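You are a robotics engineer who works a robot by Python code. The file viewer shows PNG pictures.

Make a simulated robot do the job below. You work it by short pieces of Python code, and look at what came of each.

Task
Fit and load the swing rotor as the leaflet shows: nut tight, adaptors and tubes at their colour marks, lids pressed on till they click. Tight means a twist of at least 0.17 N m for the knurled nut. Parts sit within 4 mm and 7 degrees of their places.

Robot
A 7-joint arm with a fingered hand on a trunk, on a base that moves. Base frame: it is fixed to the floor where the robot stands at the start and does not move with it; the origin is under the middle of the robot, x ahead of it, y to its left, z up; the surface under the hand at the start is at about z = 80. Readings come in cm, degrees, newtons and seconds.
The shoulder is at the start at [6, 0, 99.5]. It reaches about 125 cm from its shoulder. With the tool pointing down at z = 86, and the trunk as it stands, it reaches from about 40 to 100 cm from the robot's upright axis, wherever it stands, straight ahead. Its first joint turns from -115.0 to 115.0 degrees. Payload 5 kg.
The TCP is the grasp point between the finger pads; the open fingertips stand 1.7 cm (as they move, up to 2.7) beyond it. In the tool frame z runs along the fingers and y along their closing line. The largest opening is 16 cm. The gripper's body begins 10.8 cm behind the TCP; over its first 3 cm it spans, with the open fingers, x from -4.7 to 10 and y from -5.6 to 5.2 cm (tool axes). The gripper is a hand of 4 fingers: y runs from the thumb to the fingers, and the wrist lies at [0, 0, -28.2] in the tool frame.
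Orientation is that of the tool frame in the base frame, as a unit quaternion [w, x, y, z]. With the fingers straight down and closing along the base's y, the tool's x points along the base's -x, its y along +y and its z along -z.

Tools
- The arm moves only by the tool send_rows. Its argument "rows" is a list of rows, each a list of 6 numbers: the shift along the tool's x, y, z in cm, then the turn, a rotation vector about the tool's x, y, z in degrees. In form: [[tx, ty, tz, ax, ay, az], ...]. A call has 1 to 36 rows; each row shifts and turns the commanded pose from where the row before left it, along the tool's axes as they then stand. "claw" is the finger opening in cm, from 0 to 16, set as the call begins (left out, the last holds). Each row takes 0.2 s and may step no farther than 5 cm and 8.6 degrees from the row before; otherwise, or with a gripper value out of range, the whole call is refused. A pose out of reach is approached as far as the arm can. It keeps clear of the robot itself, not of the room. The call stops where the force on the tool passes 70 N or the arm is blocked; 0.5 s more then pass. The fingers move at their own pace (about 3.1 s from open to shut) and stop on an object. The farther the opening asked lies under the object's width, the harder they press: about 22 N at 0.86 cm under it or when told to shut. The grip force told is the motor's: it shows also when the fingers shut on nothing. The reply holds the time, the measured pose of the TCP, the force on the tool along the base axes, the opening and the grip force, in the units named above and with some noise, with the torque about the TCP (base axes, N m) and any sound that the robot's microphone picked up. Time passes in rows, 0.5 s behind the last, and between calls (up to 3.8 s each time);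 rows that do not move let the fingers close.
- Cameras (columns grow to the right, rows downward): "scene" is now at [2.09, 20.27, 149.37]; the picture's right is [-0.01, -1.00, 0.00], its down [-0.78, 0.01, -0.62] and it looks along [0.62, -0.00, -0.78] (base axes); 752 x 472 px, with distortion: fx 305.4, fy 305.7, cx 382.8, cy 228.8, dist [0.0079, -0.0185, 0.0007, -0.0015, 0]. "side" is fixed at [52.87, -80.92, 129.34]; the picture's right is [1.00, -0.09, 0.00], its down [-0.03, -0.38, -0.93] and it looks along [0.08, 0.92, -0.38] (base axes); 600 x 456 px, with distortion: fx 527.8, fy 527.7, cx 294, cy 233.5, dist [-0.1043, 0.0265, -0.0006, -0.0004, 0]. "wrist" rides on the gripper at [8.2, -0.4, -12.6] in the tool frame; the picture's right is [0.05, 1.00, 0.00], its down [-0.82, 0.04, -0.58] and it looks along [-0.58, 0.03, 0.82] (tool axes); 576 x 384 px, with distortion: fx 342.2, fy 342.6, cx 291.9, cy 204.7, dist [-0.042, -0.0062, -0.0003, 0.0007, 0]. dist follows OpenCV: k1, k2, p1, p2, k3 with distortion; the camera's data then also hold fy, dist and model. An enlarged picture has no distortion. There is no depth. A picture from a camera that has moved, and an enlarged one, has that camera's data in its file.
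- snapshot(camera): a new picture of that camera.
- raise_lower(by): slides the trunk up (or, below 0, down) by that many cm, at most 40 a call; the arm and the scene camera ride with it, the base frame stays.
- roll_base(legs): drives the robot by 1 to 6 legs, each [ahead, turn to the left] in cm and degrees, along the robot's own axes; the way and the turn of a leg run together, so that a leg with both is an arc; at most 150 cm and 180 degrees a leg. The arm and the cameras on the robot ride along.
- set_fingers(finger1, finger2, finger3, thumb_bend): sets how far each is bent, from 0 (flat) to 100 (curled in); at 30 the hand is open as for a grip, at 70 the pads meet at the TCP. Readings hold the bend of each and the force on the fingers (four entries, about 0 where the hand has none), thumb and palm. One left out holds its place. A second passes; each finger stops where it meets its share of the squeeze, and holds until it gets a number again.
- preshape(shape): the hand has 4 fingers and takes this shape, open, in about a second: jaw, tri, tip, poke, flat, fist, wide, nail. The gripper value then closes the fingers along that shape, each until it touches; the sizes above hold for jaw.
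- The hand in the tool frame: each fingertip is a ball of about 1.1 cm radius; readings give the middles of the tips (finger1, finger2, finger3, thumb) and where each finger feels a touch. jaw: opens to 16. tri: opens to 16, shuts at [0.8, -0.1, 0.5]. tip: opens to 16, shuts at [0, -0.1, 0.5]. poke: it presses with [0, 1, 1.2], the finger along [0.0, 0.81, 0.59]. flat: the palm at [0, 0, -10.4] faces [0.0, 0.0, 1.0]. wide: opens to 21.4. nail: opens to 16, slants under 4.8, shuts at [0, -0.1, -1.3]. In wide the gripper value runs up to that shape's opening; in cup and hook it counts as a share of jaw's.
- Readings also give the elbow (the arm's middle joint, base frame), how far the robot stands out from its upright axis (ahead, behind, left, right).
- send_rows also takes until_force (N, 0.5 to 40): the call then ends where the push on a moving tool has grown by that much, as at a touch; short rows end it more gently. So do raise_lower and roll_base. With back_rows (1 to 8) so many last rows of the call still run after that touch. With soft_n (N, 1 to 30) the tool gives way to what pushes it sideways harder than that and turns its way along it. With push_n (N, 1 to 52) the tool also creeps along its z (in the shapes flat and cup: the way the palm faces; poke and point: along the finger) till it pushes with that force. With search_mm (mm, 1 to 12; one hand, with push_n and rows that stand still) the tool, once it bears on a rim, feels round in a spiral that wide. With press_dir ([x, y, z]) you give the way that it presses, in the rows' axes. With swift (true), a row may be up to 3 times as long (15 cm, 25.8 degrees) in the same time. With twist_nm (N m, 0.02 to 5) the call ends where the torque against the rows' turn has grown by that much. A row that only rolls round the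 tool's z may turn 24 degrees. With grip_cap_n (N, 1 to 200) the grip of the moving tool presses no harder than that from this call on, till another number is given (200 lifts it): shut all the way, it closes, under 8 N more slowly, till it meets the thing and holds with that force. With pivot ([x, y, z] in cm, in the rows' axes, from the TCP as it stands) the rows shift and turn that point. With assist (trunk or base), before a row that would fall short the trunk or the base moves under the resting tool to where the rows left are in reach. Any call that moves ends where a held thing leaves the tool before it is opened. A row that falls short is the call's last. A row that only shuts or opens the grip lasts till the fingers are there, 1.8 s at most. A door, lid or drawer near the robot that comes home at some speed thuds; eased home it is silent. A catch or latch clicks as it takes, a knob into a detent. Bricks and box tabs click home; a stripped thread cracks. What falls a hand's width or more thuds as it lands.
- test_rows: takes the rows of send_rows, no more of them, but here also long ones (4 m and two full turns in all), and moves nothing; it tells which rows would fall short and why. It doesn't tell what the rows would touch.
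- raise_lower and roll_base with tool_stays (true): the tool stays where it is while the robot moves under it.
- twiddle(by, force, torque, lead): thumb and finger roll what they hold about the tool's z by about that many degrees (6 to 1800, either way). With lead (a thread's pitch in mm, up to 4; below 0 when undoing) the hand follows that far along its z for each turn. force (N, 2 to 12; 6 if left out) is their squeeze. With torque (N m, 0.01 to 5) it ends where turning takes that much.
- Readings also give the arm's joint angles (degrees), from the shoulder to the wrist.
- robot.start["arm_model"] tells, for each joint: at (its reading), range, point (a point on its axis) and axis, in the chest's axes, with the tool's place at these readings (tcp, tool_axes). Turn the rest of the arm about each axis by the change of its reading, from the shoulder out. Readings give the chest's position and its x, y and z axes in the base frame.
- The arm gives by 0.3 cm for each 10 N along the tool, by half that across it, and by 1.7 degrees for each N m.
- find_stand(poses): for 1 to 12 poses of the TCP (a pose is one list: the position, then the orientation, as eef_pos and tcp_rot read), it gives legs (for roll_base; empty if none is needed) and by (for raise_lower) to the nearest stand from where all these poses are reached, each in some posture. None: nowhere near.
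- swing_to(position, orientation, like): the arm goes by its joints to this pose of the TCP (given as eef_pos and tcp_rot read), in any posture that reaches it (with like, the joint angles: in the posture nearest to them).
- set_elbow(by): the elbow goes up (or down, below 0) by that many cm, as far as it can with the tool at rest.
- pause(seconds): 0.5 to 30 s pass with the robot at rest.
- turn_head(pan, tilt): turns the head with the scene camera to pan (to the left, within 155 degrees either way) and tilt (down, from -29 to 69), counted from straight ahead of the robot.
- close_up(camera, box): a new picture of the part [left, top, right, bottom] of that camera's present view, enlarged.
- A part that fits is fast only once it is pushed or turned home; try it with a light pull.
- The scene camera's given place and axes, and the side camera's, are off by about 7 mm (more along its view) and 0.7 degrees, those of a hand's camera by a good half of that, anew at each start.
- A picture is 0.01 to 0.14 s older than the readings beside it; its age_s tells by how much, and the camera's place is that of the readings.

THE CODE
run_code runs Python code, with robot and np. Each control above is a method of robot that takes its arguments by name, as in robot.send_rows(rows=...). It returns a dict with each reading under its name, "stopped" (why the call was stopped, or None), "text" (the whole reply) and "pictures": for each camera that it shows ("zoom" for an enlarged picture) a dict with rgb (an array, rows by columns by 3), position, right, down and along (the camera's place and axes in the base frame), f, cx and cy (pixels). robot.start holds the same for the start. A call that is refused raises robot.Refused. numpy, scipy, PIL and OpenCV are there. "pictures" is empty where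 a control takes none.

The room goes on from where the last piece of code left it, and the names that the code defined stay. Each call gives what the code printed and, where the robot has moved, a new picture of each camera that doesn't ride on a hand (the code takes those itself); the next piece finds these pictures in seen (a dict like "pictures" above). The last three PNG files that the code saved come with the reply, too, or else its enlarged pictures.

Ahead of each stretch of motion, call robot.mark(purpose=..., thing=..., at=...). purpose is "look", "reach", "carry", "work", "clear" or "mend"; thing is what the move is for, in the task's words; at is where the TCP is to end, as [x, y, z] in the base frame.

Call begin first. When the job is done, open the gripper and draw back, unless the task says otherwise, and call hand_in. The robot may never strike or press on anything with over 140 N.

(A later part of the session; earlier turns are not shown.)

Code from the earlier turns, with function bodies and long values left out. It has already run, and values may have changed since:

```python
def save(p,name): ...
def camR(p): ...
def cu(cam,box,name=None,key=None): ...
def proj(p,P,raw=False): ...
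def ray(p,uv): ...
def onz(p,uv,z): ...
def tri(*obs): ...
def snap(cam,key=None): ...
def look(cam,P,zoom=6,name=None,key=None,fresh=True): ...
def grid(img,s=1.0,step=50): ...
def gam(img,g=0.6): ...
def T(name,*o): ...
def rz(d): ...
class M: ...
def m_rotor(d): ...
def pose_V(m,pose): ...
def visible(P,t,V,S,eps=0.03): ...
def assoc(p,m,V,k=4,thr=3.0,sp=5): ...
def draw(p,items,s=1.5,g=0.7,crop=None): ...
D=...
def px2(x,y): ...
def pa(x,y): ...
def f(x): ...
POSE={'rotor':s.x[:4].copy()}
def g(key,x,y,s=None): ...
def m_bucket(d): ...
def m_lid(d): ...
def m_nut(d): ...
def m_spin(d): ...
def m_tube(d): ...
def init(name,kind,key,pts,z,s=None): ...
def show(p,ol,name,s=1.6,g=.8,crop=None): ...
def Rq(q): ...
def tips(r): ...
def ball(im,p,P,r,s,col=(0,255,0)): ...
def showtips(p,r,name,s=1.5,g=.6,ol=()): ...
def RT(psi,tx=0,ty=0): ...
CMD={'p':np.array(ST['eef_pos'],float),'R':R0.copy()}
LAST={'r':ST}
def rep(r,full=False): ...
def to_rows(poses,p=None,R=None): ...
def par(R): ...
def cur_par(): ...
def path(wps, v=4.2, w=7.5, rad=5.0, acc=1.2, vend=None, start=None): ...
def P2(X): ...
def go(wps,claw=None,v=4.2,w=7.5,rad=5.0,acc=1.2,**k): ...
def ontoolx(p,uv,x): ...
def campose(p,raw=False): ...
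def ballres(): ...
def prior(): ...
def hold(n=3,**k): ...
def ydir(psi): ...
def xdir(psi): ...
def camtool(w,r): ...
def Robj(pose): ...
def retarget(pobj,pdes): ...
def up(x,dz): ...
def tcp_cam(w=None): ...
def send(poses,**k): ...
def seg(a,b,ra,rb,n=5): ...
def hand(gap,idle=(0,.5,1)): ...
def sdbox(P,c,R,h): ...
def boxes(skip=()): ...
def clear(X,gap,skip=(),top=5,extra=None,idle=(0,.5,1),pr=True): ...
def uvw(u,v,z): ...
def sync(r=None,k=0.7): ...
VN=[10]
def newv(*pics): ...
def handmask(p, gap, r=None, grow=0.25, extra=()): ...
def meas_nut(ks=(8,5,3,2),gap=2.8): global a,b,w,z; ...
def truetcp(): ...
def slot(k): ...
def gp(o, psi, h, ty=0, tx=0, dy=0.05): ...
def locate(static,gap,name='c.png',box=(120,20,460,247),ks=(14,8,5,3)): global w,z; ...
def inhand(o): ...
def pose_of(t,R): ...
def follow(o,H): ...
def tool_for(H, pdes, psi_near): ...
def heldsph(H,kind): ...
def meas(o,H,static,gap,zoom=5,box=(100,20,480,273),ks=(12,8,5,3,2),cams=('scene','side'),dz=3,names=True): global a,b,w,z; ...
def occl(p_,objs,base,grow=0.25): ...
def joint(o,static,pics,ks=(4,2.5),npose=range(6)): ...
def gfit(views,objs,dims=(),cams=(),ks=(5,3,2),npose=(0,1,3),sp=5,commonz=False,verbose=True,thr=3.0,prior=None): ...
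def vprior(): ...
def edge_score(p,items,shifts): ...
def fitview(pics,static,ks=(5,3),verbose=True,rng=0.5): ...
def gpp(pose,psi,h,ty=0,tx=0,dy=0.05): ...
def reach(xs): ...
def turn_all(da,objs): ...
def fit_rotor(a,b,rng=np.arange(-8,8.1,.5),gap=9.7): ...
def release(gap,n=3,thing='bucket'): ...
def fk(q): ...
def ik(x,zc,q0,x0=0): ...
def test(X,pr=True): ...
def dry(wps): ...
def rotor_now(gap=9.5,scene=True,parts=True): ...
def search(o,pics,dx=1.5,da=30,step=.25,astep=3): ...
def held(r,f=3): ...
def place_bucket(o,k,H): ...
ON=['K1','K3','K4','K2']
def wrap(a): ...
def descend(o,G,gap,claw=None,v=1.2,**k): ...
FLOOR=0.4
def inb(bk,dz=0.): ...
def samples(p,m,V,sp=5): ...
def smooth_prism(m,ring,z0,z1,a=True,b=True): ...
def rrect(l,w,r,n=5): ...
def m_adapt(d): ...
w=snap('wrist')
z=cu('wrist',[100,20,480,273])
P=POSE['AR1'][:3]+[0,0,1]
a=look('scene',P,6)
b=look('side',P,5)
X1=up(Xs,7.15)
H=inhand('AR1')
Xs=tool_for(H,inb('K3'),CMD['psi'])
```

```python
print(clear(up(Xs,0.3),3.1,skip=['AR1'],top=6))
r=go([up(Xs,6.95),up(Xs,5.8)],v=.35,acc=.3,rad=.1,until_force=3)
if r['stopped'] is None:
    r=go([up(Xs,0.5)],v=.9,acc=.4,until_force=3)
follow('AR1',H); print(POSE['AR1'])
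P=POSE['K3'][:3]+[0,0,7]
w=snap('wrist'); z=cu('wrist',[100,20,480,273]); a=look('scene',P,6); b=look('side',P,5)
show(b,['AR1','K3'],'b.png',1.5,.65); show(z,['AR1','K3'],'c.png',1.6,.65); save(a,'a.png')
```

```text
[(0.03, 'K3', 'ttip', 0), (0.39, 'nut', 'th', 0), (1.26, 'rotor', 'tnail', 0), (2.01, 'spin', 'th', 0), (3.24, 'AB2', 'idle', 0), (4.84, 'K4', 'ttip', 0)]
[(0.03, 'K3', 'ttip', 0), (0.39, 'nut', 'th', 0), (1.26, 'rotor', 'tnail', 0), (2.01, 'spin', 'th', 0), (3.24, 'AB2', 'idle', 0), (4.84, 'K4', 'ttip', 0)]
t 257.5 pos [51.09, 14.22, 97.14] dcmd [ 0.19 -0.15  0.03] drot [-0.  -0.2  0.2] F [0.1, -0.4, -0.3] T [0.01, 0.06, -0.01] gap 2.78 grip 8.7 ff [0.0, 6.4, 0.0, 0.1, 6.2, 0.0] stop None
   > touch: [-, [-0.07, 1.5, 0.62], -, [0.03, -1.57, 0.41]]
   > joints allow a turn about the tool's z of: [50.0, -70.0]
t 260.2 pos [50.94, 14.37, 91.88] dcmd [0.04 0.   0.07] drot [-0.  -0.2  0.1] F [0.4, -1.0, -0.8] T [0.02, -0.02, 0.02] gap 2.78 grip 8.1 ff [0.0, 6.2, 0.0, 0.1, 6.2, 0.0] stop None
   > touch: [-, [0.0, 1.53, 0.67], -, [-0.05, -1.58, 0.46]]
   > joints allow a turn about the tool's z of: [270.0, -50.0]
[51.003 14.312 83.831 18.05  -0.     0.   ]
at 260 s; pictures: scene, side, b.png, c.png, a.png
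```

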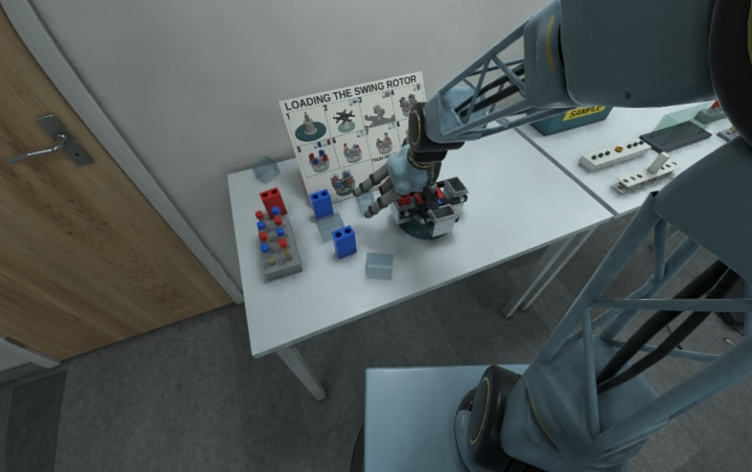

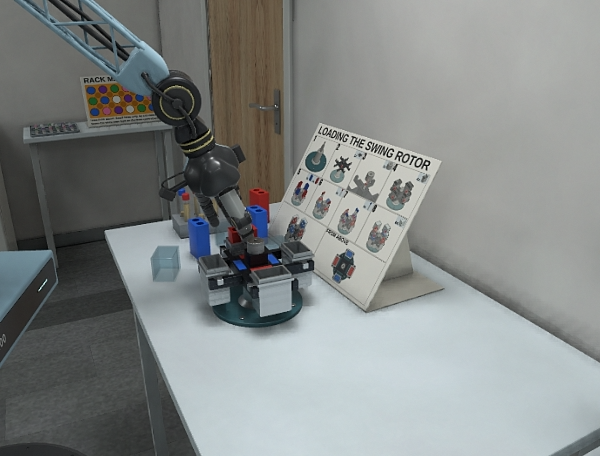

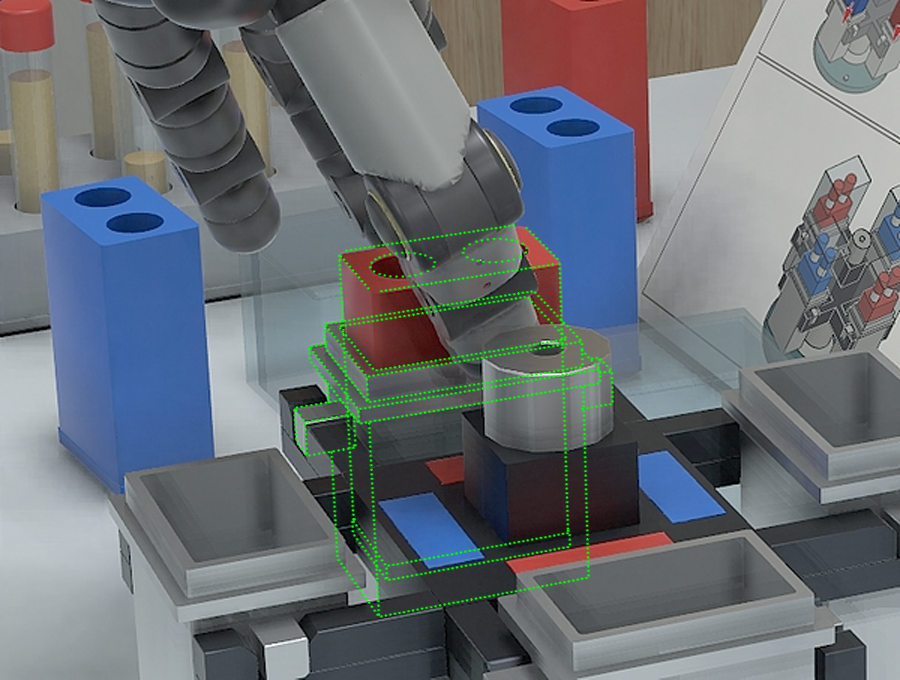

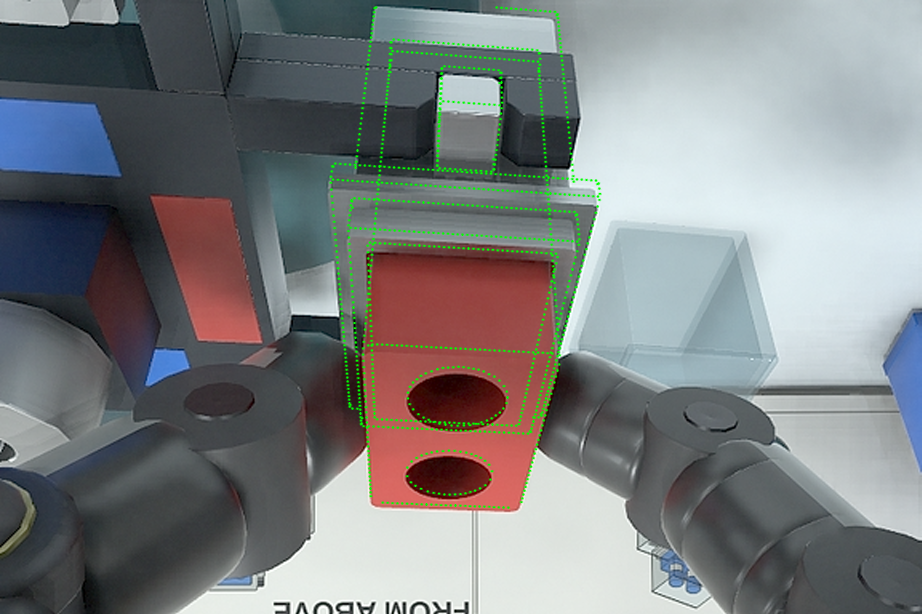

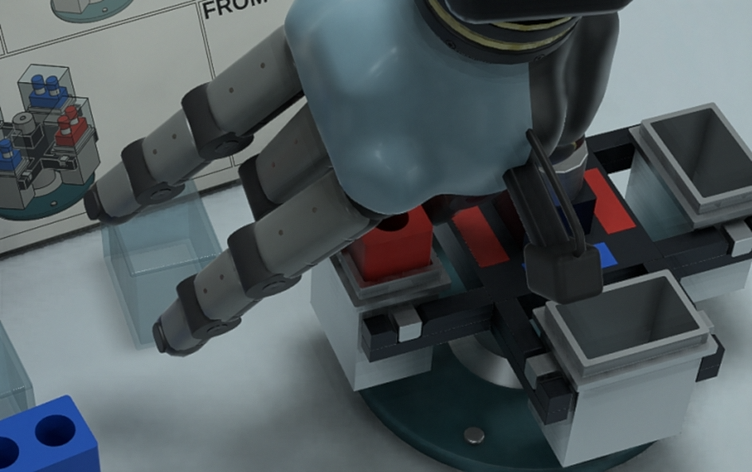

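```python
r=go([up(Xs,-0.1)],v=.15,acc=.3,until_force=2)
print(r['text'][:600])
```

```text
t 261.7 pos [51.07, 14.26, 91.54] dcmd [ 0.17 -0.11  0.05] drot [-0.  -0.2  0.2] F [0.1, 0.0, 0.2] T [0.06, 0.01, 0.01] gap 2.76 grip 8.2 ff [0.0, 7.2, 0.0, 0.0, 6.2, 0.0] stop stopped in row 5: the force on the tool changed by as much as was asked; the commanded pose now lies on the row's line, as far along as the tool got
   > touch: [-, [0.14, 1.45, 0.73], -, [0.1, -1.64, 0.39]]
   > joints allow a turn about the tool's z of: [270.0, -60.0]
   > stopped in row 5: the force on the tool changed by as much as was asked; the commanded pose now lies on the row's line, as far along as the tool got
time_s: 261.7
eef_pos: [51.07, 14.26, 91.54]
tcp_rot: [0.195, -0.163, 0.966, 0.045]
ft_force: [0.1, 0.0, 0.2]
ft_torque: [0.06, 0.01, 0.01]
finger_gap: 2.76
grip_force: 8.2
shape: tip
bend: [25.0, 64.0, 15.0, 62.0]
finger forces: [0.0, 7.2, 0.0, 0.0, 6.2, 0.0]
fingertips: [[3.03, 9.64, 0.4], [-0.02, 2.23, 0.65], [-3.07, 10.79, -0.21], [-0.01, -2.54, 0.44]]
touch: [-, [0.14, 1.45, 0.73], -, [0.1, -1.64, 0.39]]
joint angles: [22.6, 2.4, 37.0, 131.2, 4.5, 24.1, -98.7]
elbow: [5.54, 0.34, 145.93]
joints allow a turn about the tool's z of: [270.0, -60.0]
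trunk travel left (down, up): [-31.6, 67.4]
at 262 s; pictures: scene, side
```

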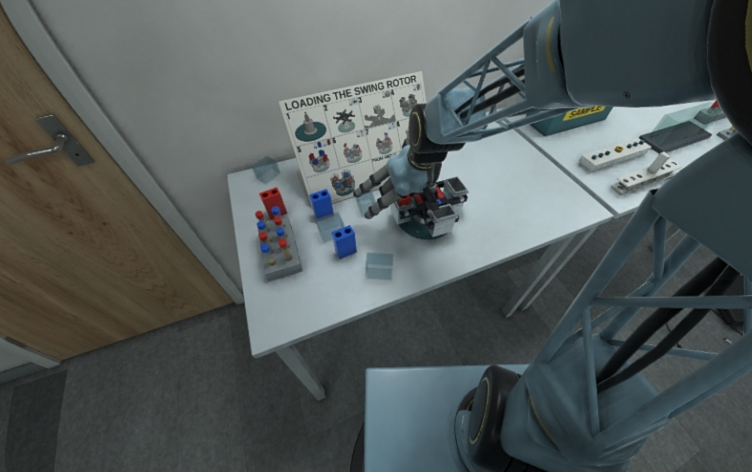

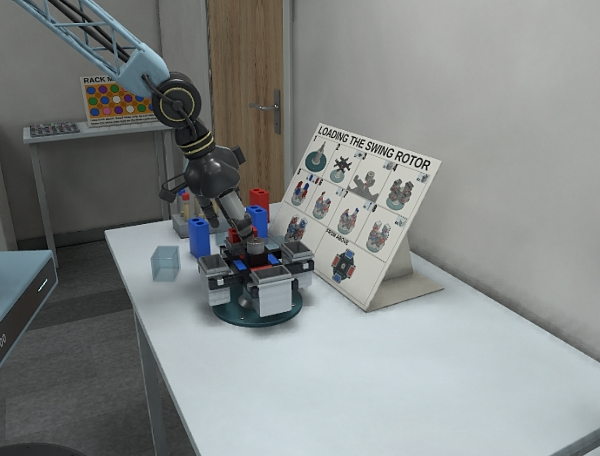

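```python
r=release(3.7,n=3,thing='red adaptor')
POSE['AR1']=inb('K3'); ON.append('AR1')
locate(['K3','rotor','K4'],3.7,name=None,box=(100,20,480,273))
b=look('side',POSE['K3'][:3]+[0,0,7],5); handmask(b,3.7)
gfit([(z,['AR1']),(b,['AR1'])],['AR1'],ks=(8,5,3,2),npose=(0,1,2,3))
show(z,['AR1','K3'],'c.png',1.6,.65); show(b,['AR1','K3'],'b.png',1.5,.65)
psi=POSE['AR2'][3]+90
G=gp('AR2',psi,8.1,0,dy=.12); print(G)
c=np.r_[CMD['p'],cur_par()]
wps=[up(c,7),np.r_[G[:2]-[1,6],97,G[3:]],up(G,4.5)]
X=path(wps); print(len(X)); test(X); clear(X[:5],3.7,skip=['AR1']); clear(X[5:],6.6); clear(G,6.6,skip=['AR2'])
```

```text
t 263.6 pos [51.07, 14.25, 91.55] dcmd [ 0.17 -0.12  0.06] drot [-0.  -0.2  0.2] F [0.5, -0.3, 0.5] T [0.01, 0.0, 0.01] gap 3.63 grip 0.1 ff [0.0, 0.0, 0.1, 0.0, 0.1, 0.1] stop None
   > mean force: [-0.05, 0.14, -0.1]
   > joints allow a turn about the tool's z of: [270.0, -60.0]
wr/K3:229/282,0.41 wr/rotor:496/664,0.31 wr/K4:6/30,2.27 wr/K3:338/430,0.46 wr/rotor:509/656,0.36 wr/K4:5/48,1.28
view cor [ 0.239 -0.112 -0.153 -0.036 -0.005 -0.017]
true [50.961 14.313 91.485] cmd [50.899 14.368 91.491] read [51.07, 14.25, 91.55] rot err [ 0.098  0.196 -0.136]
wr/AR1:129/221,0.17 si/AR1:77/149,0.41
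AR1 [51.051 14.318 83.333 18.398  0.     0.   ]
[55.014 50.103 88.006 28.475  0.     0.   ]
15
every row is in reach
[(0.4, 'nut', 'th', 0), (0.71, 'K3', 'ttip', 0), (1.73, 'rotor', 'tnail', 0), (2.12, 'spin', 'th', 0), (3.77, 'AB2', 'idle', 0)]
[(2.96, 'AR2', 'ttip', 9), (3.83, 'R7', 'idle', 6), (4.15, 'leaflet', 'th', 9), (4.94, 'B3', 'idle', 4), (5.26, 'R2', 'idle', 3)]
[(2.47, 'leaflet', 'th', 0), (3.88, 'R7', 'idle', 0), (4.5, 'rack', 'idle', 0), (5.49, 'AB1', 'th', 0), (6.11, 'table', 'fnail', 0)]
at 264 s; pictures: scene, side, c.png, b.png
```

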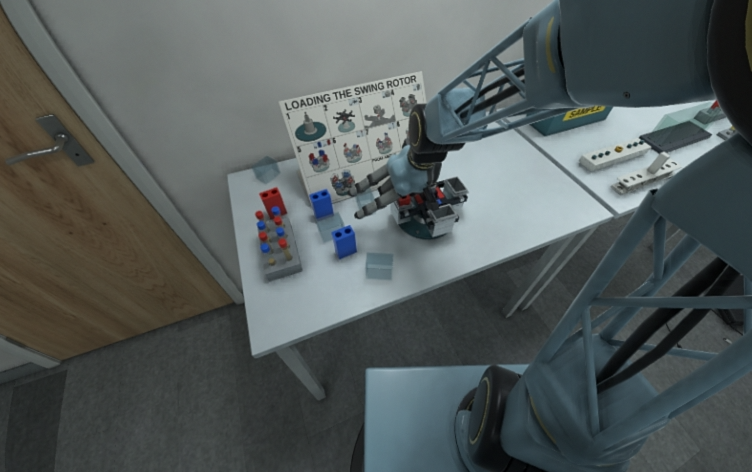

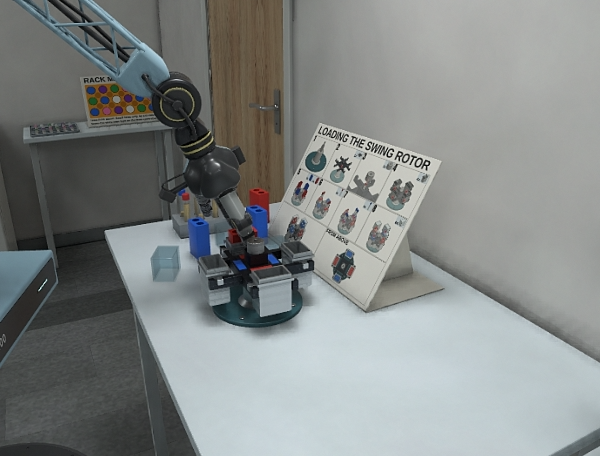

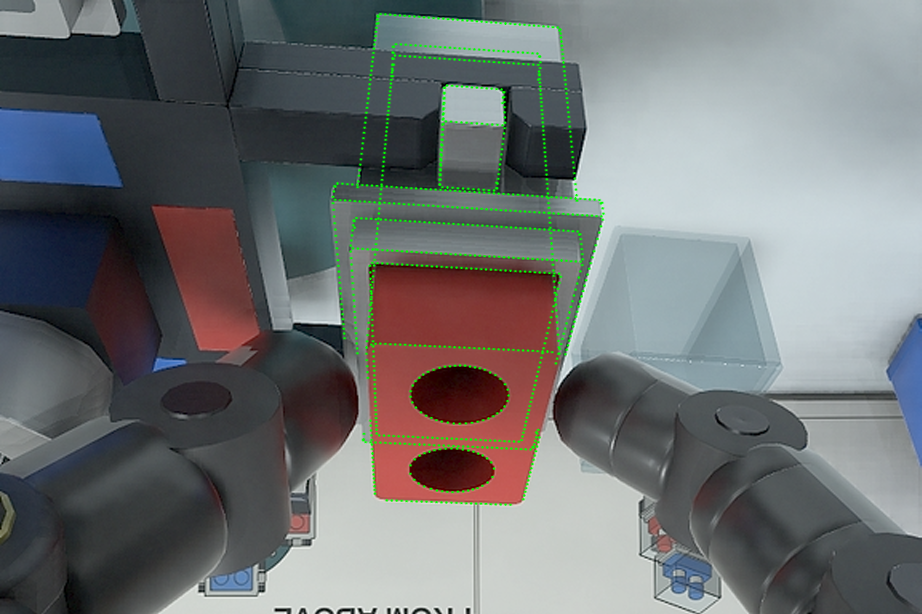

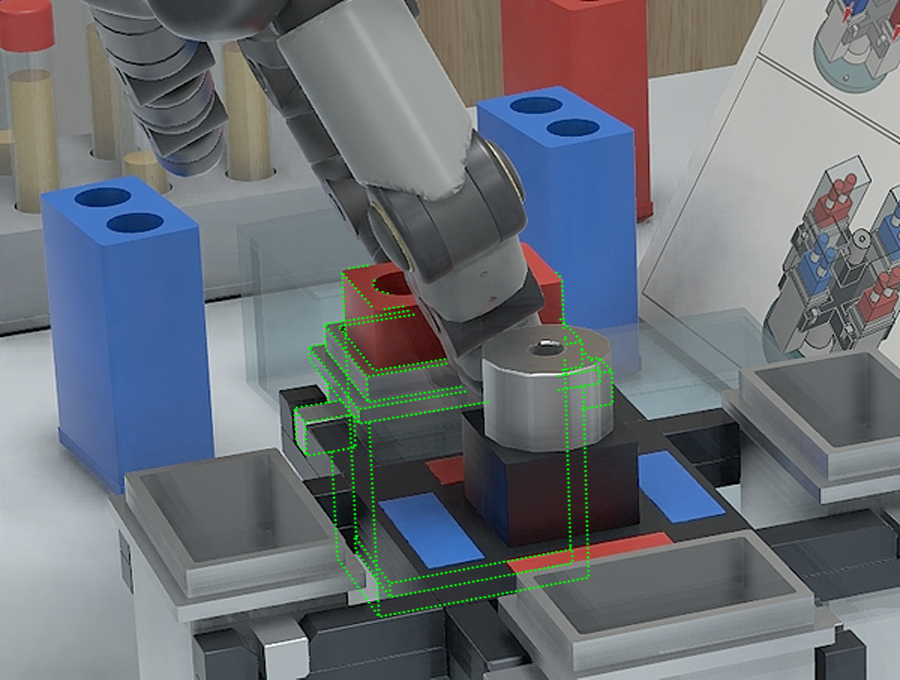

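```python
c=np.r_[CMD['p'],cur_par()]
r=go([up(c,4.5)],v=2.5,acc=1.0,until_force=4)
if r['stopped'] is None:
    robot.mark(purpose='reach',thing='red adaptor',at=[float(v) for v in G[:3]])
    wps=[np.r_[c[:2]+[0,4],98,c[3:]],np.r_[G[:2]-[1,6],97,G[3:]],up(G,3.5)]
    if dry(wps):
        r=go(wps,claw=6.6)
        locate(['AR2'],6.6,box=(100,40,480,293))
        a=look('scene',POSE['AR2'][:3]+[0,0,5],6); b=look('side',POSE['AR2'][:3]+[0,0,5],6); show(a,['AR2'],'a.png',1.2); show(b,['AR2'],'b.png',1.2)
```

```text
t 265.9 pos [50.94, 14.21, 95.97] dcmd [-0.02 -0.1  -0.01] drot [-0.  -0.2  0.2] F [-0.5, 0.0, -0.2] T [0.01, -0.02, 0.0] gap 3.65 grip 0.1 ff [0.0, 0.0, 0.0, 0.0, 0.0, 0.1] stop None
   > joints allow a turn about the tool's z of: [80.0, -70.0]
every row is in reach
t 269.1 pos [54.91, 50.15, 91.57] dcmd [-0.1   0.05  0.06] drot [-0.3  0.1 -0.2] F [-0.4, -0.6, 0.3] T [-0.01, 0.02, -0.02] gap 6.47 grip 0.1 ff [0.1, 0.1, 0.0, 0.0, 0.0, 0.1] stop None
   > joints allow a turn about the tool's z of: [80.0, -130.0]
wr/AR2:135/135,0.30 wr/AR2:187/188,0.35
view cor [ 0.273 -0.159 -0.189  0.017  0.015  0.019]
true [54.802 50.286 91.508] cmd [55.014 50.103 91.506] read [54.91, 50.15, 91.57] rot err [-0.159  0.074  0.022]
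at 269 s; pictures: scene, side, c.png, a.png, b.png
```

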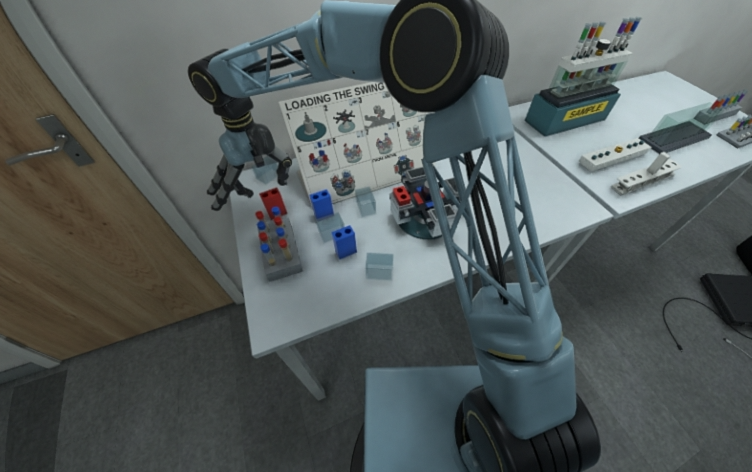

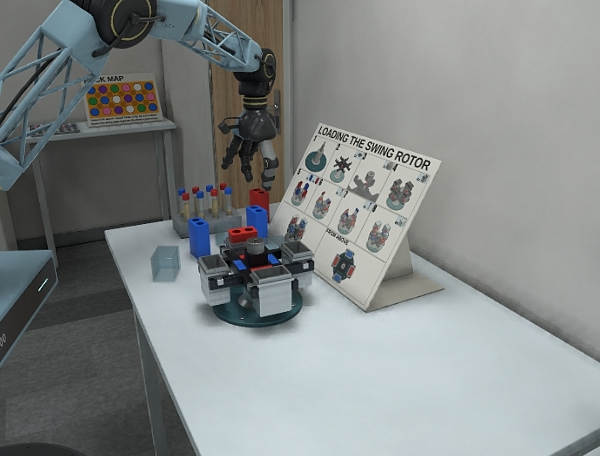

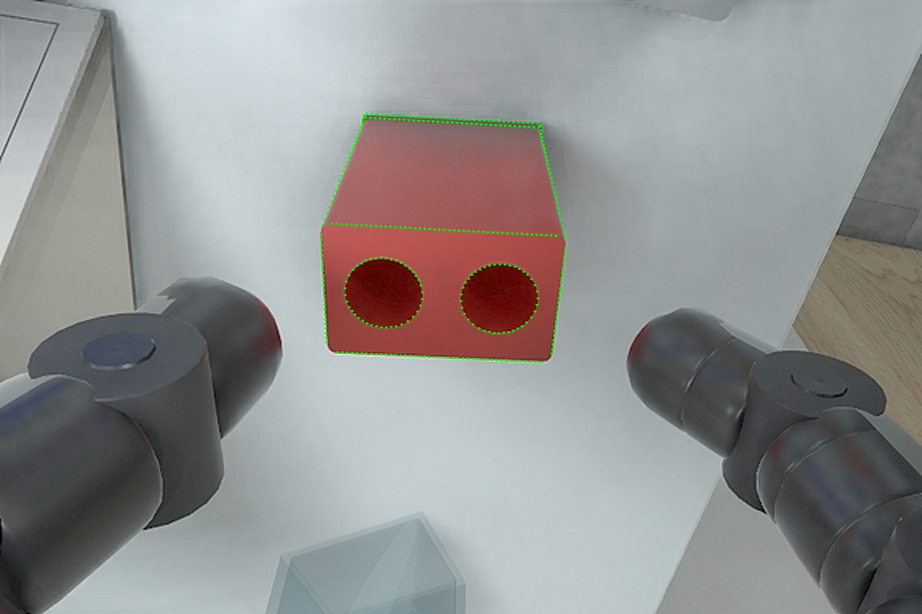

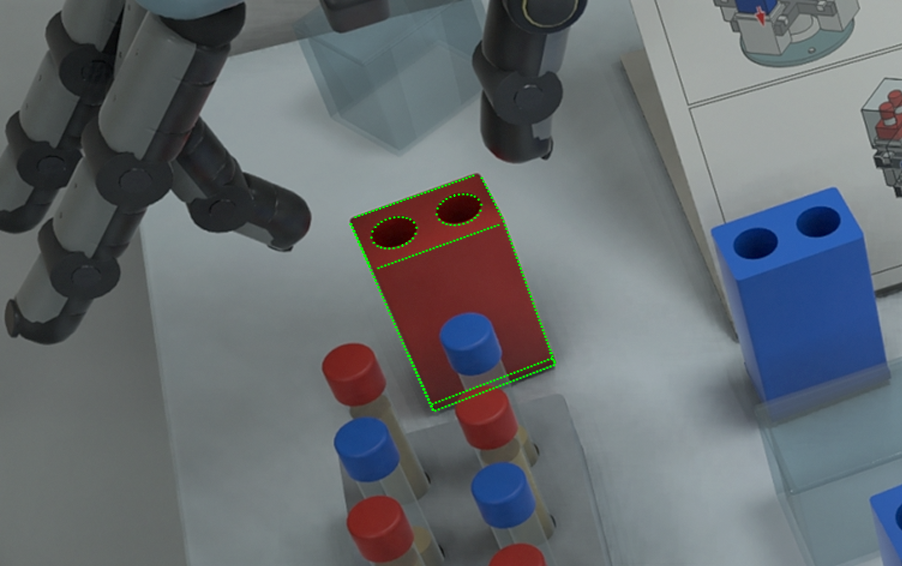

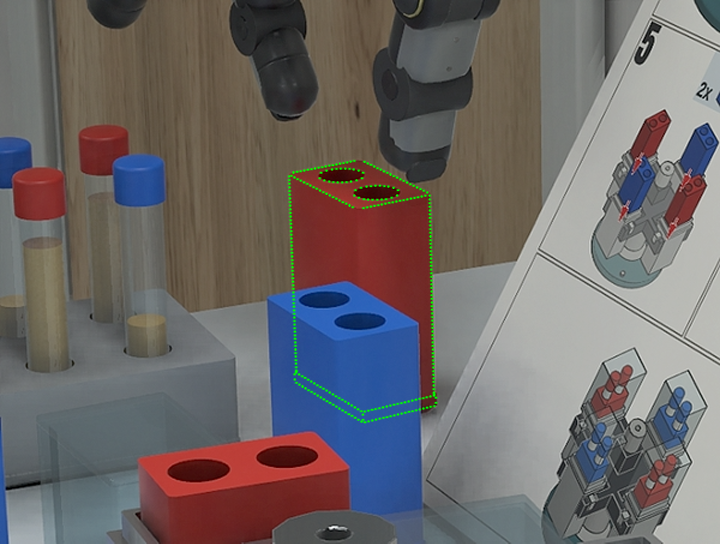

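```python
r,e=descend('AR2',G,6.6)
```

```text
t 271.0 pos [55.31, 49.88, 88.06] dcmd [ 0.3  -0.22  0.05] drot [-0.1  0.1 -0.2] F [0.2, 0.2, -0.4] T [0.01, -0.02, -0.04] gap 6.47 grip 0.1 ff [0.0, 0.0, 0.0, 0.0, 0.1, 0.0] stop None
   > joints allow a turn about the tool's z of: [70.0, -130.0]
wr/AR2:145/156,0.31 wr/AR2:230/247,0.40
view cor [ 0.335 -0.105 -0.018  0.007  0.02   0.025]
true [55.174 50.088 87.976] cmd [55.014 50.103 88.006] read [55.31, 49.88, 88.06] rot err [-0.142  0.149  0.039]
err lateral/along/up [-0.134 -0.09  -0.03 ]
at 271 s; pictures: scene, side, c.png
```

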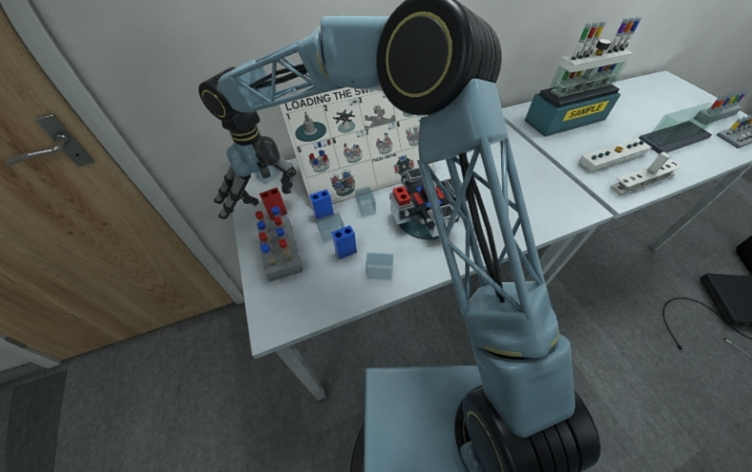

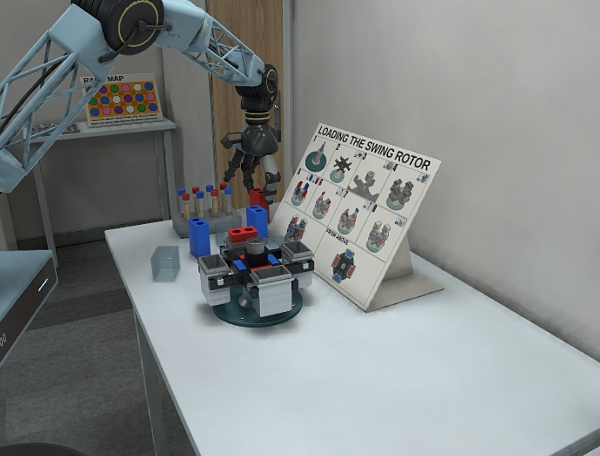

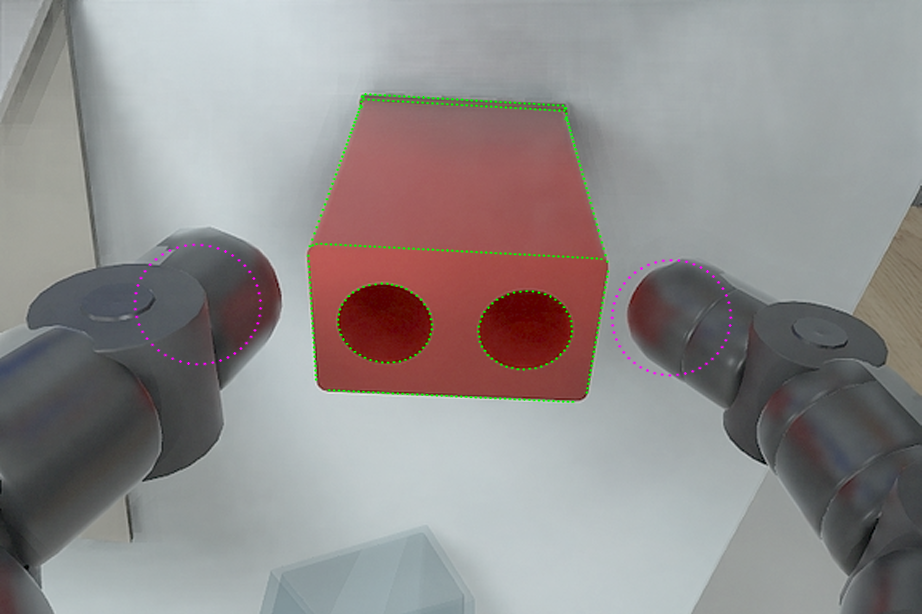

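```python
r=hold(2,claw=4.15,grip_cap_n=8)
print(held(r))
w=snap('wrist'); z=cu('wrist',[100,60,480,313]); z['vid']=w['vid']='v%d'%VN[0]; handmask(z,5.1)
gfit([(z,['AR2'])],['AR2'],ks=(6,4,2.5),npose=range(6)); CMD['p']=truetcp()[0]
H=inhand('AR2'); print(H[0]); show(z,['AR2'],'c.png',1.6,.65)
pics=rotor_now(5.1); print(POSE['K1'])
Xs=tool_for(H,inb('K1'),-72); print(Xs)
c=np.r_[CMD['p'],cur_par()]
wps=[up(c,9),np.r_[51,38,104,c[3]-15,0,0],np.r_[Xs[:2]+[-1,5],104,Xs[3:]+[8,0,0]],up(Xs,7.4)]
X=path(wps); print(len(X)); test(X); clear(X[3:],5.1,skip=['AR2'],extra=heldsph(H,'adapt')); clear(Xs,6.2,skip=['AR2'])
test(np.r_[X,[Xs]])
```

```text
t 272.5 pos [55.29, 49.89, 88.07] dcmd [ 0.12 -0.2   0.09] drot [-0.1 -0.  -0.2] F [0.0, -0.2, 0.3] T [-0.01, -0.01, -0.04] gap 4.77 grip 8.1 ff [0.0, 6.5, 0.0, 0.0, 6.5, 0.0] stop None
   > mean force: [-0.18, 0.07, 0.08]
   > touch: [-, [-0.04, 2.5, 0.57], -, [-0.02, -2.66, 0.31]]
   > joints allow a turn about the tool's z of: [70.0, -130.0]
True
Traceback (most recent call last):
  File "code97", line 4, in <module>
    gfit([(z,['AR2'])],['AR2'],ks=(6,4,2.5),npose=range(6)); CMD['p']=truetcp()[0]
    ~~~~^^^^^^^^^^^^^^^^^^^^^^^^^^^^^^^^^^^^^^^^^^^^^^^^^^^
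  File "code52", line 9, in gfit
    x0=np.r_[np.concatenate([POSE[o][idx] for o in objs]) if objs else [],[D[k_] for k_ in dims],np.concatenate([COR[c_] for c_ in cams]) if cams else []]
                             ~~~~~~~^^^^^
IndexError: index 4 is out of bounds for axis 0 with size 4
at 273 s; pictures: scene, side, 506_zoom.png
```

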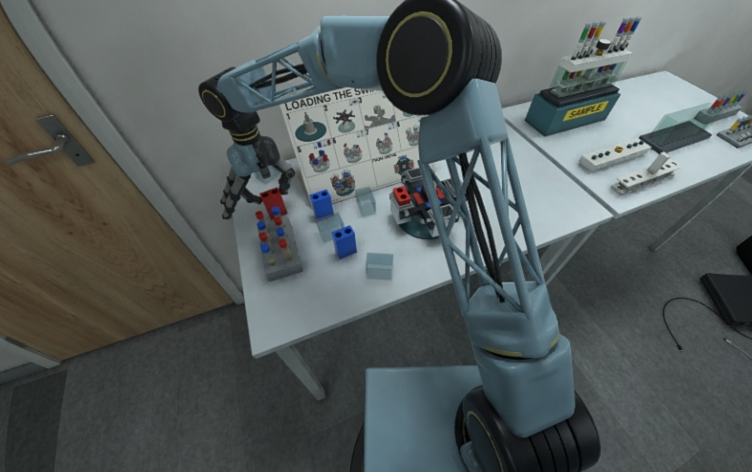

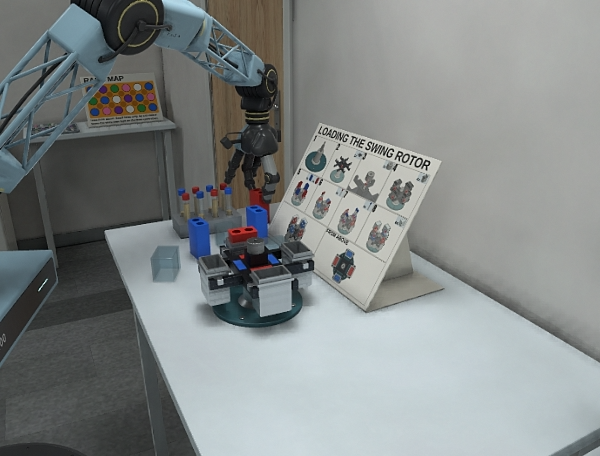

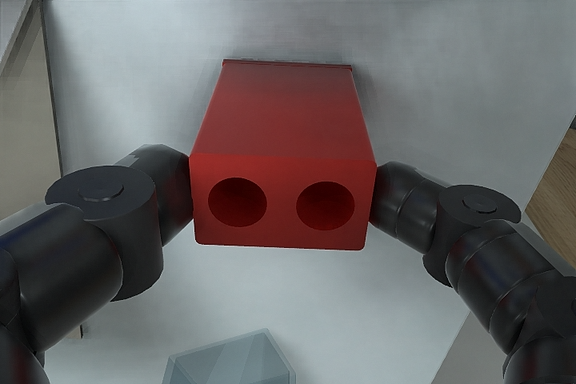

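```python
for k in POSE:
    if len(POSE[k])==4 and k!='spin': POSE[k]=np.r_[POSE[k],0,0]
def gripfit(o,gap,box=(100,60,480,313)):
    global w,z
    w=snap('wrist'); z=cu('wrist',list(box)); z['vid']=w['vid']='v%d'%VN[0]; handmask(z,gap)
    gfit([(z,[o])],[o],ks=(6,4,2.5),npose=range(6)); CMD['p']=truetcp()[0]
    H=inhand(o); print('in hand',H[0]); show(z,[o],'c.png',1.6,.65); return H
H=gripfit('AR2',5.1)
pics=rotor_now(5.1); print(POSE['K1'])
Xs=tool_for(H,inb('K1'),-72); print(Xs)
c=np.r_[CMD['p'],cur_par()]
wps=[up(c,9),np.r_[51,38,104,c[3]-15,0,0],np.r_[Xs[:2]+[-1,5],104,Xs[3:]+[8,0,0]],up(Xs,7.4)]
X=path(wps); print(len(X)); test(X); clear(X[3:],5.1,skip=['AR2'],extra=heldsph(H,'adapt')); clear(Xs,6.2,skip=['AR2'])
test(np.r_[X,[Xs]])
```

```text
wr/AR2:205/219,0.22
AR2 [ 55.092  49.942  79.918 -60.871   0.153  -0.025]
in hand [ 0.12  -0.099  8.064]
si/rotor:725/975,0.40 sc/rotor:737/1287,0.56
rotor [53.393  6.66  86.746 18.28  -0.028  0.032]
[  55.789   -1.069   82.944 -161.544    0.055    0.122]
[ 55.941  -1.161  91.408 -72.199   0.123   0.095]
21
every row is in reach
[(0.6, 'K1', 'held', 17), (2.19, 'nut', 'held', 14), (2.48, 'rotor', 'held', 17), (3.46, 'spin', 'held', 13), (3.69, 'B3', 'held', 1)]
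[(0.34, 'K1', 'ttip', 0), (0.92, 'rotor', 'fnail', 0), (1.23, 'K4', 'idle', 0), (3.93, 'K2', 'ttip', 0), (6.09, 'nut', 'ftip', 0)]
every row is in reach
at 273 s; pictures: scene, side, c.png
```

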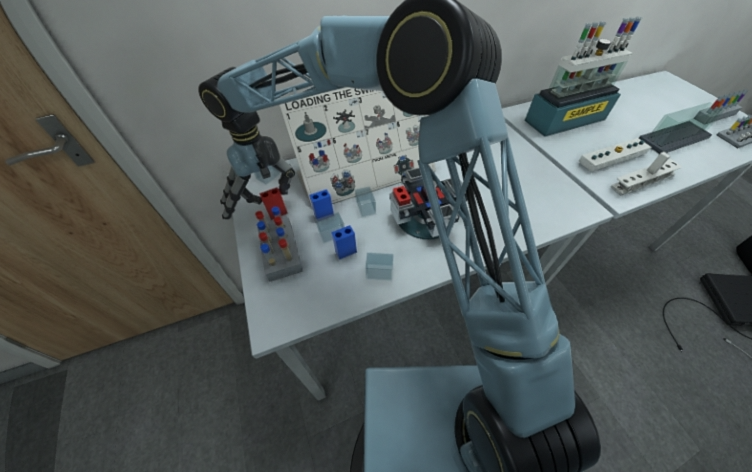

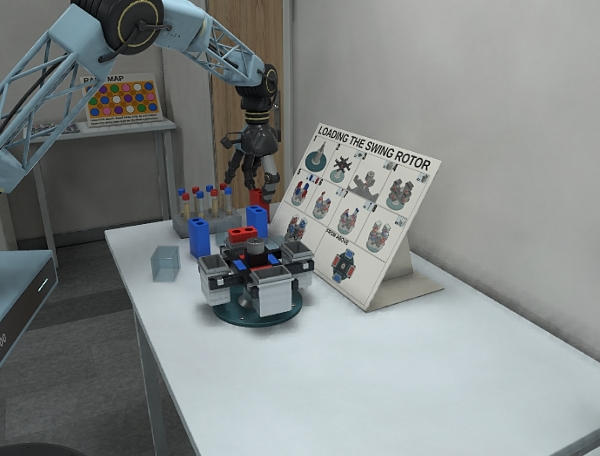

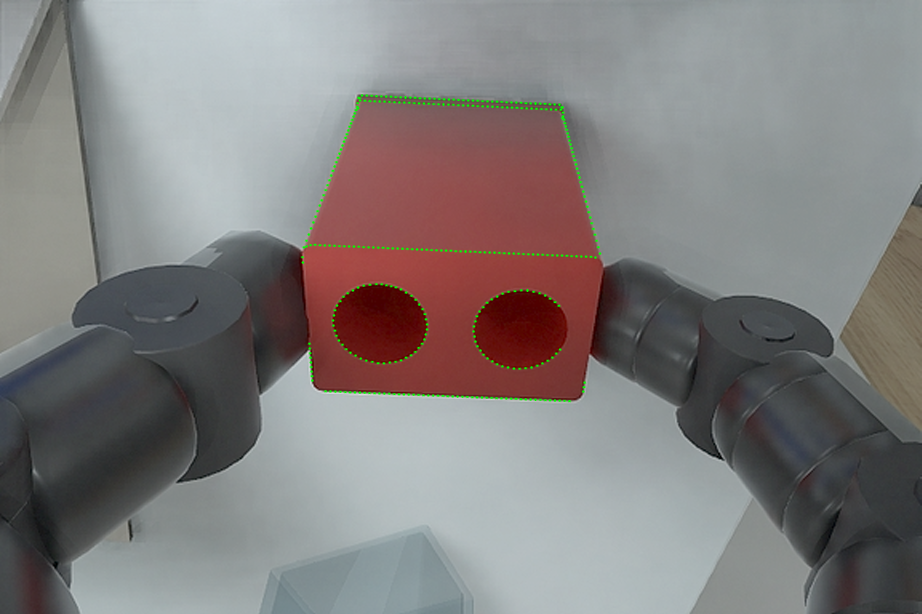

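```python
robot.mark(purpose='carry',thing='red adaptor',at=[float(v) for v in Xs[:3]])
r=go(wps,v=4.0,acc=1.0)
def overb(o,bk,static,gap):
    global H,Xs
    meas(o,H,static,gap,names=False)
    joint(o,static,[w,z,b,a])
    CMD['p']=truetcp()[0]; H=inhand(o)
    Xs=tool_for(H,inb(bk),CMD['psi']); print('now',CMD['p'],cur_par(),'Xs',Xs,'bucket',POSE[bk])
    show(b,[o,bk],'b.png',1.5,.65); show(z,[o,bk],'c.png',1.6,.65); show(a,[o,bk],'a.png',1.3,.65)
if held(r): overb('AR2','K1',['K1','rotor','K4'],5.1)
```

```text
t 277.4 pos [55.95, -1.41, 98.72] dcmd [ 0.01 -0.25 -0.09] drot [-0.1 -0.1  0.3] F [-0.7, 0.3, -1.2] T [-0.04, 0.03, -0.02] gap 4.76 grip 8.1 ff [0.1, 6.6, 0.0, 0.0, 6.5, 0.0] stop None
   > touch: [-, [0.02, 2.43, 0.67], -, [0.0, -2.63, 0.29]]
   > joints allow a turn about the tool's z of: [190.0, -80.0]
wr/K1:116/121,0.47 wr/rotor:296/343,0.46 wr/K4:105/115,0.27 wr/K1:187/189,0.49 wr/rotor:340/405,0.42 wr/K4:129/130,0.39
view cor [-0.111  0.02  -0.053  0.001 -0.001 -0.041]
true [55.97  -1.43  98.887] cmd [55.941 -1.161 98.808]
wr/AR2:195/217,0.14 sc/AR2:118/144,0.64 si/AR2:229/230,0.33
AR2 [  55.805   -1.387   90.82  -161.259   -0.297    0.173]
pred [  55.818   -1.338   90.823 -161.544    0.      -0.   ]
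wr/AR2:139/139,0.17 wr/K1:143/150,0.41 wr/rotor:309/359,0.47 wr/K4:105/115,0.27 wr/AR2:208/217,0.18 wr/K1:226/228,0.45 wr/rotor:357/426,0.46 wr/K4:130/130,0.41 si/AR2:231/231,0.34 si/K1:338/361,0.25 si/rotor:688/878,0.47 si/K4:246/300,0.28 sc/AR2:122/145,0.25 sc/K1:261/319,0.44 sc/rotor:689/953,0.35 sc/K4:301/364,0.28
AR2 [  55.798   -1.386   90.819 -161.315   -0.292    0.225]
{'v51': array([-0.109,  0.024, -0.048,  0.012, -0.002, -0.047]), 'v51s': array([ 0.008,  0.015, -0.008, -0.012,  0.005,  0.01 ])}
now [55.973 -1.433 98.884] [-72.199   0.123   0.095] Xs [ 55.932  -1.158  91.409 -72.428  -0.181   0.304] bucket [  55.789   -1.069   82.944 -161.544    0.055    0.122]
at 277 s; pictures: scene, side, b.png, c.png, a.png
```

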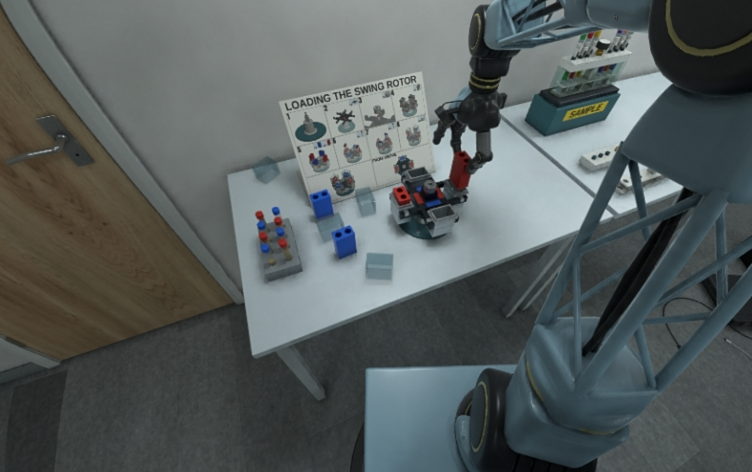

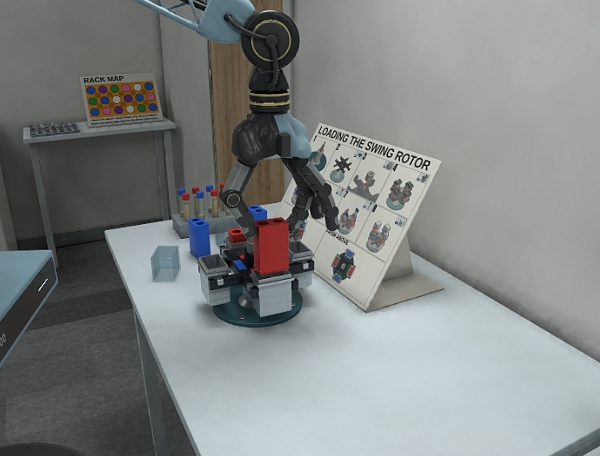

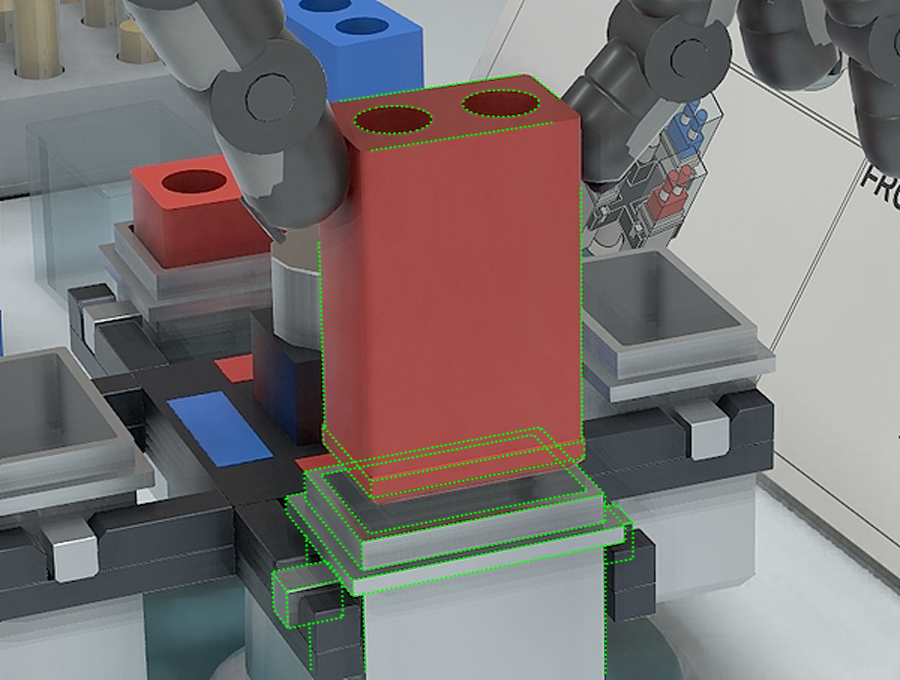

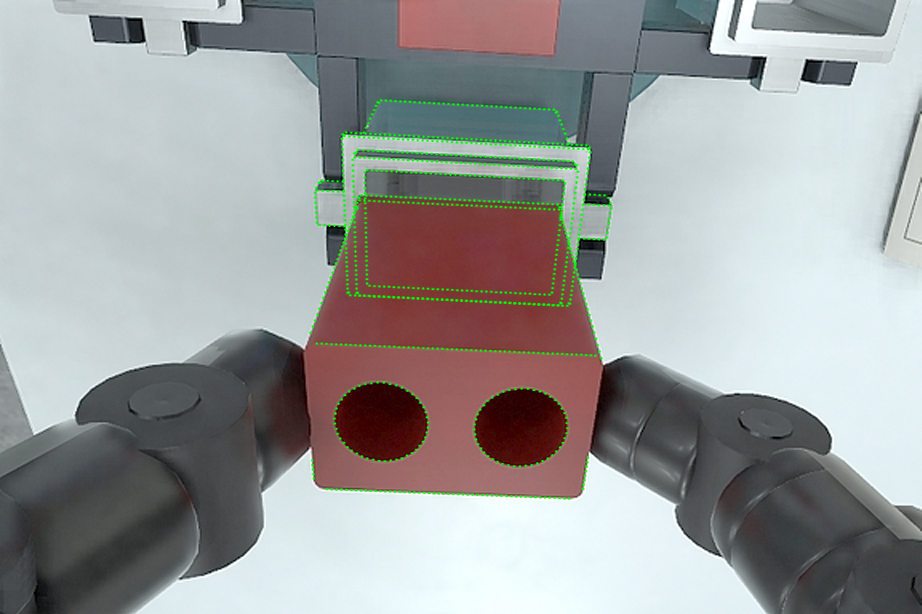

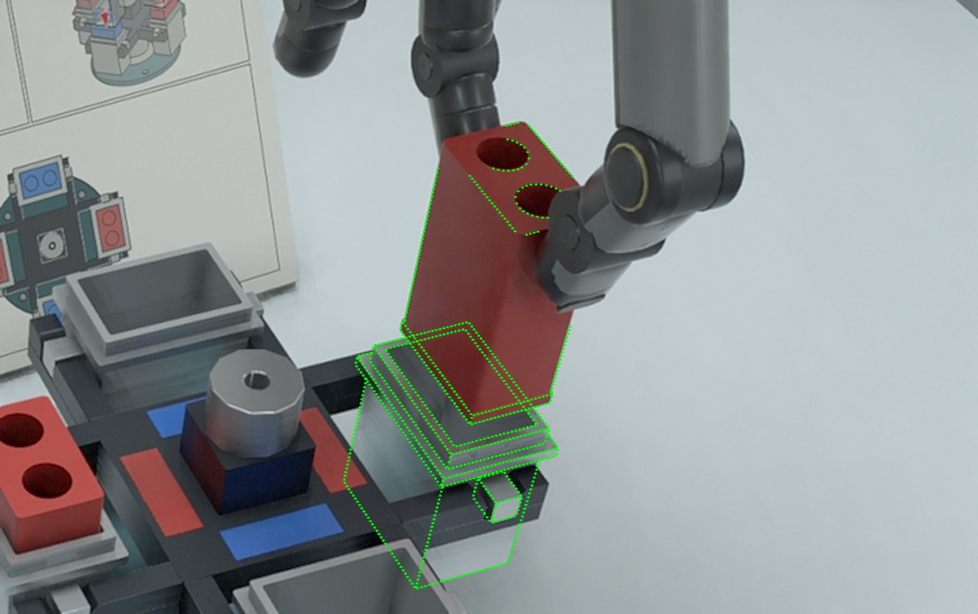

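```python
def trim(Xs,k=0.12):
    # small moves overshoot by about 0.12 cm: take that off the correction
    d=Xs[:2]-CMD['p'][:2]; n=np.linalg.norm(d); X=Xs.copy(); X[:2]-=d/max(n,1e-6)*min(k,n/2); return X
def lower_in(Xs,top=6.95):
    Xt=trim(Xs)
    r=go([up(Xt,top),up(Xt,5.9)],v=.35,acc=.3,rad=.1,until_force=3)
    if r['stopped'] is None:
        r=go([up(Xt,0.9),up(Xt,-0.1)],v=.9,acc=.2,until_force=2.5)
    print('left',CMD['p'][2]-Xs[2]); return r
r=lower_in(Xs)
follow('AR2',H); print(POSE['AR2'])
P=POSE['K1'][:3]+[0,0,7]
w=snap('wrist'); z=cu('wrist',[100,20,480,273]); b=look('side',P,5)
show(b,['AR2','K1'],'b.png',1.5,.65); show(z,['AR2','K1'],'c.png',1.6,.65)
```

```text
t 279.0 pos [56.03, -1.19, 97.16] dcmd [ 0.08  0.09 -0.15] drot [ 0.  -0.  -0.2] F [-0.1, 1.0, -0.3] T [-0.01, 0.04, -0.02] gap 4.76 grip 7.9 ff [0.0, 6.6, 0.0, 0.0, 6.8, 0.0] stop None
   > touch: [-, [0.02, 2.4, 0.62], -, [0.01, -2.56, 0.38]]
   > joints allow a turn about the tool's z of: [190.0, -80.0]
t 282.4 pos [56.15, -1.2, 91.42] dcmd [0.2  0.08 0.06] drot [ 0.3 -0.1 -0.2] F [0.5, -0.3, 0.9] T [0.0, -0.01, 0.0] gap 4.76 grip 7.7 ff [0.1, 7.8, 0.1, 0.0, 7.6, 0.0] stop stopped in row 11: the force on the tool changed by as much as was asked; the commanded pose now lies on the row's line, as far along as the tool got
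   > touch: [-, [-0.05, 2.46, 0.75], -, [-0.06, -2.73, 0.44]]
   > joints allow a turn about the tool's z of: [200.0, -70.0]
   > stopped in row 11: the force on the tool changed by as much as was asked; the commanded pose now lies on the row's line, as far along as the tool got
left -0.05343205564180664
[  55.806   -1.188   83.291 -161.544    0.       0.   ]
at 282 s; pictures: scene, side, b.png, c.png
```

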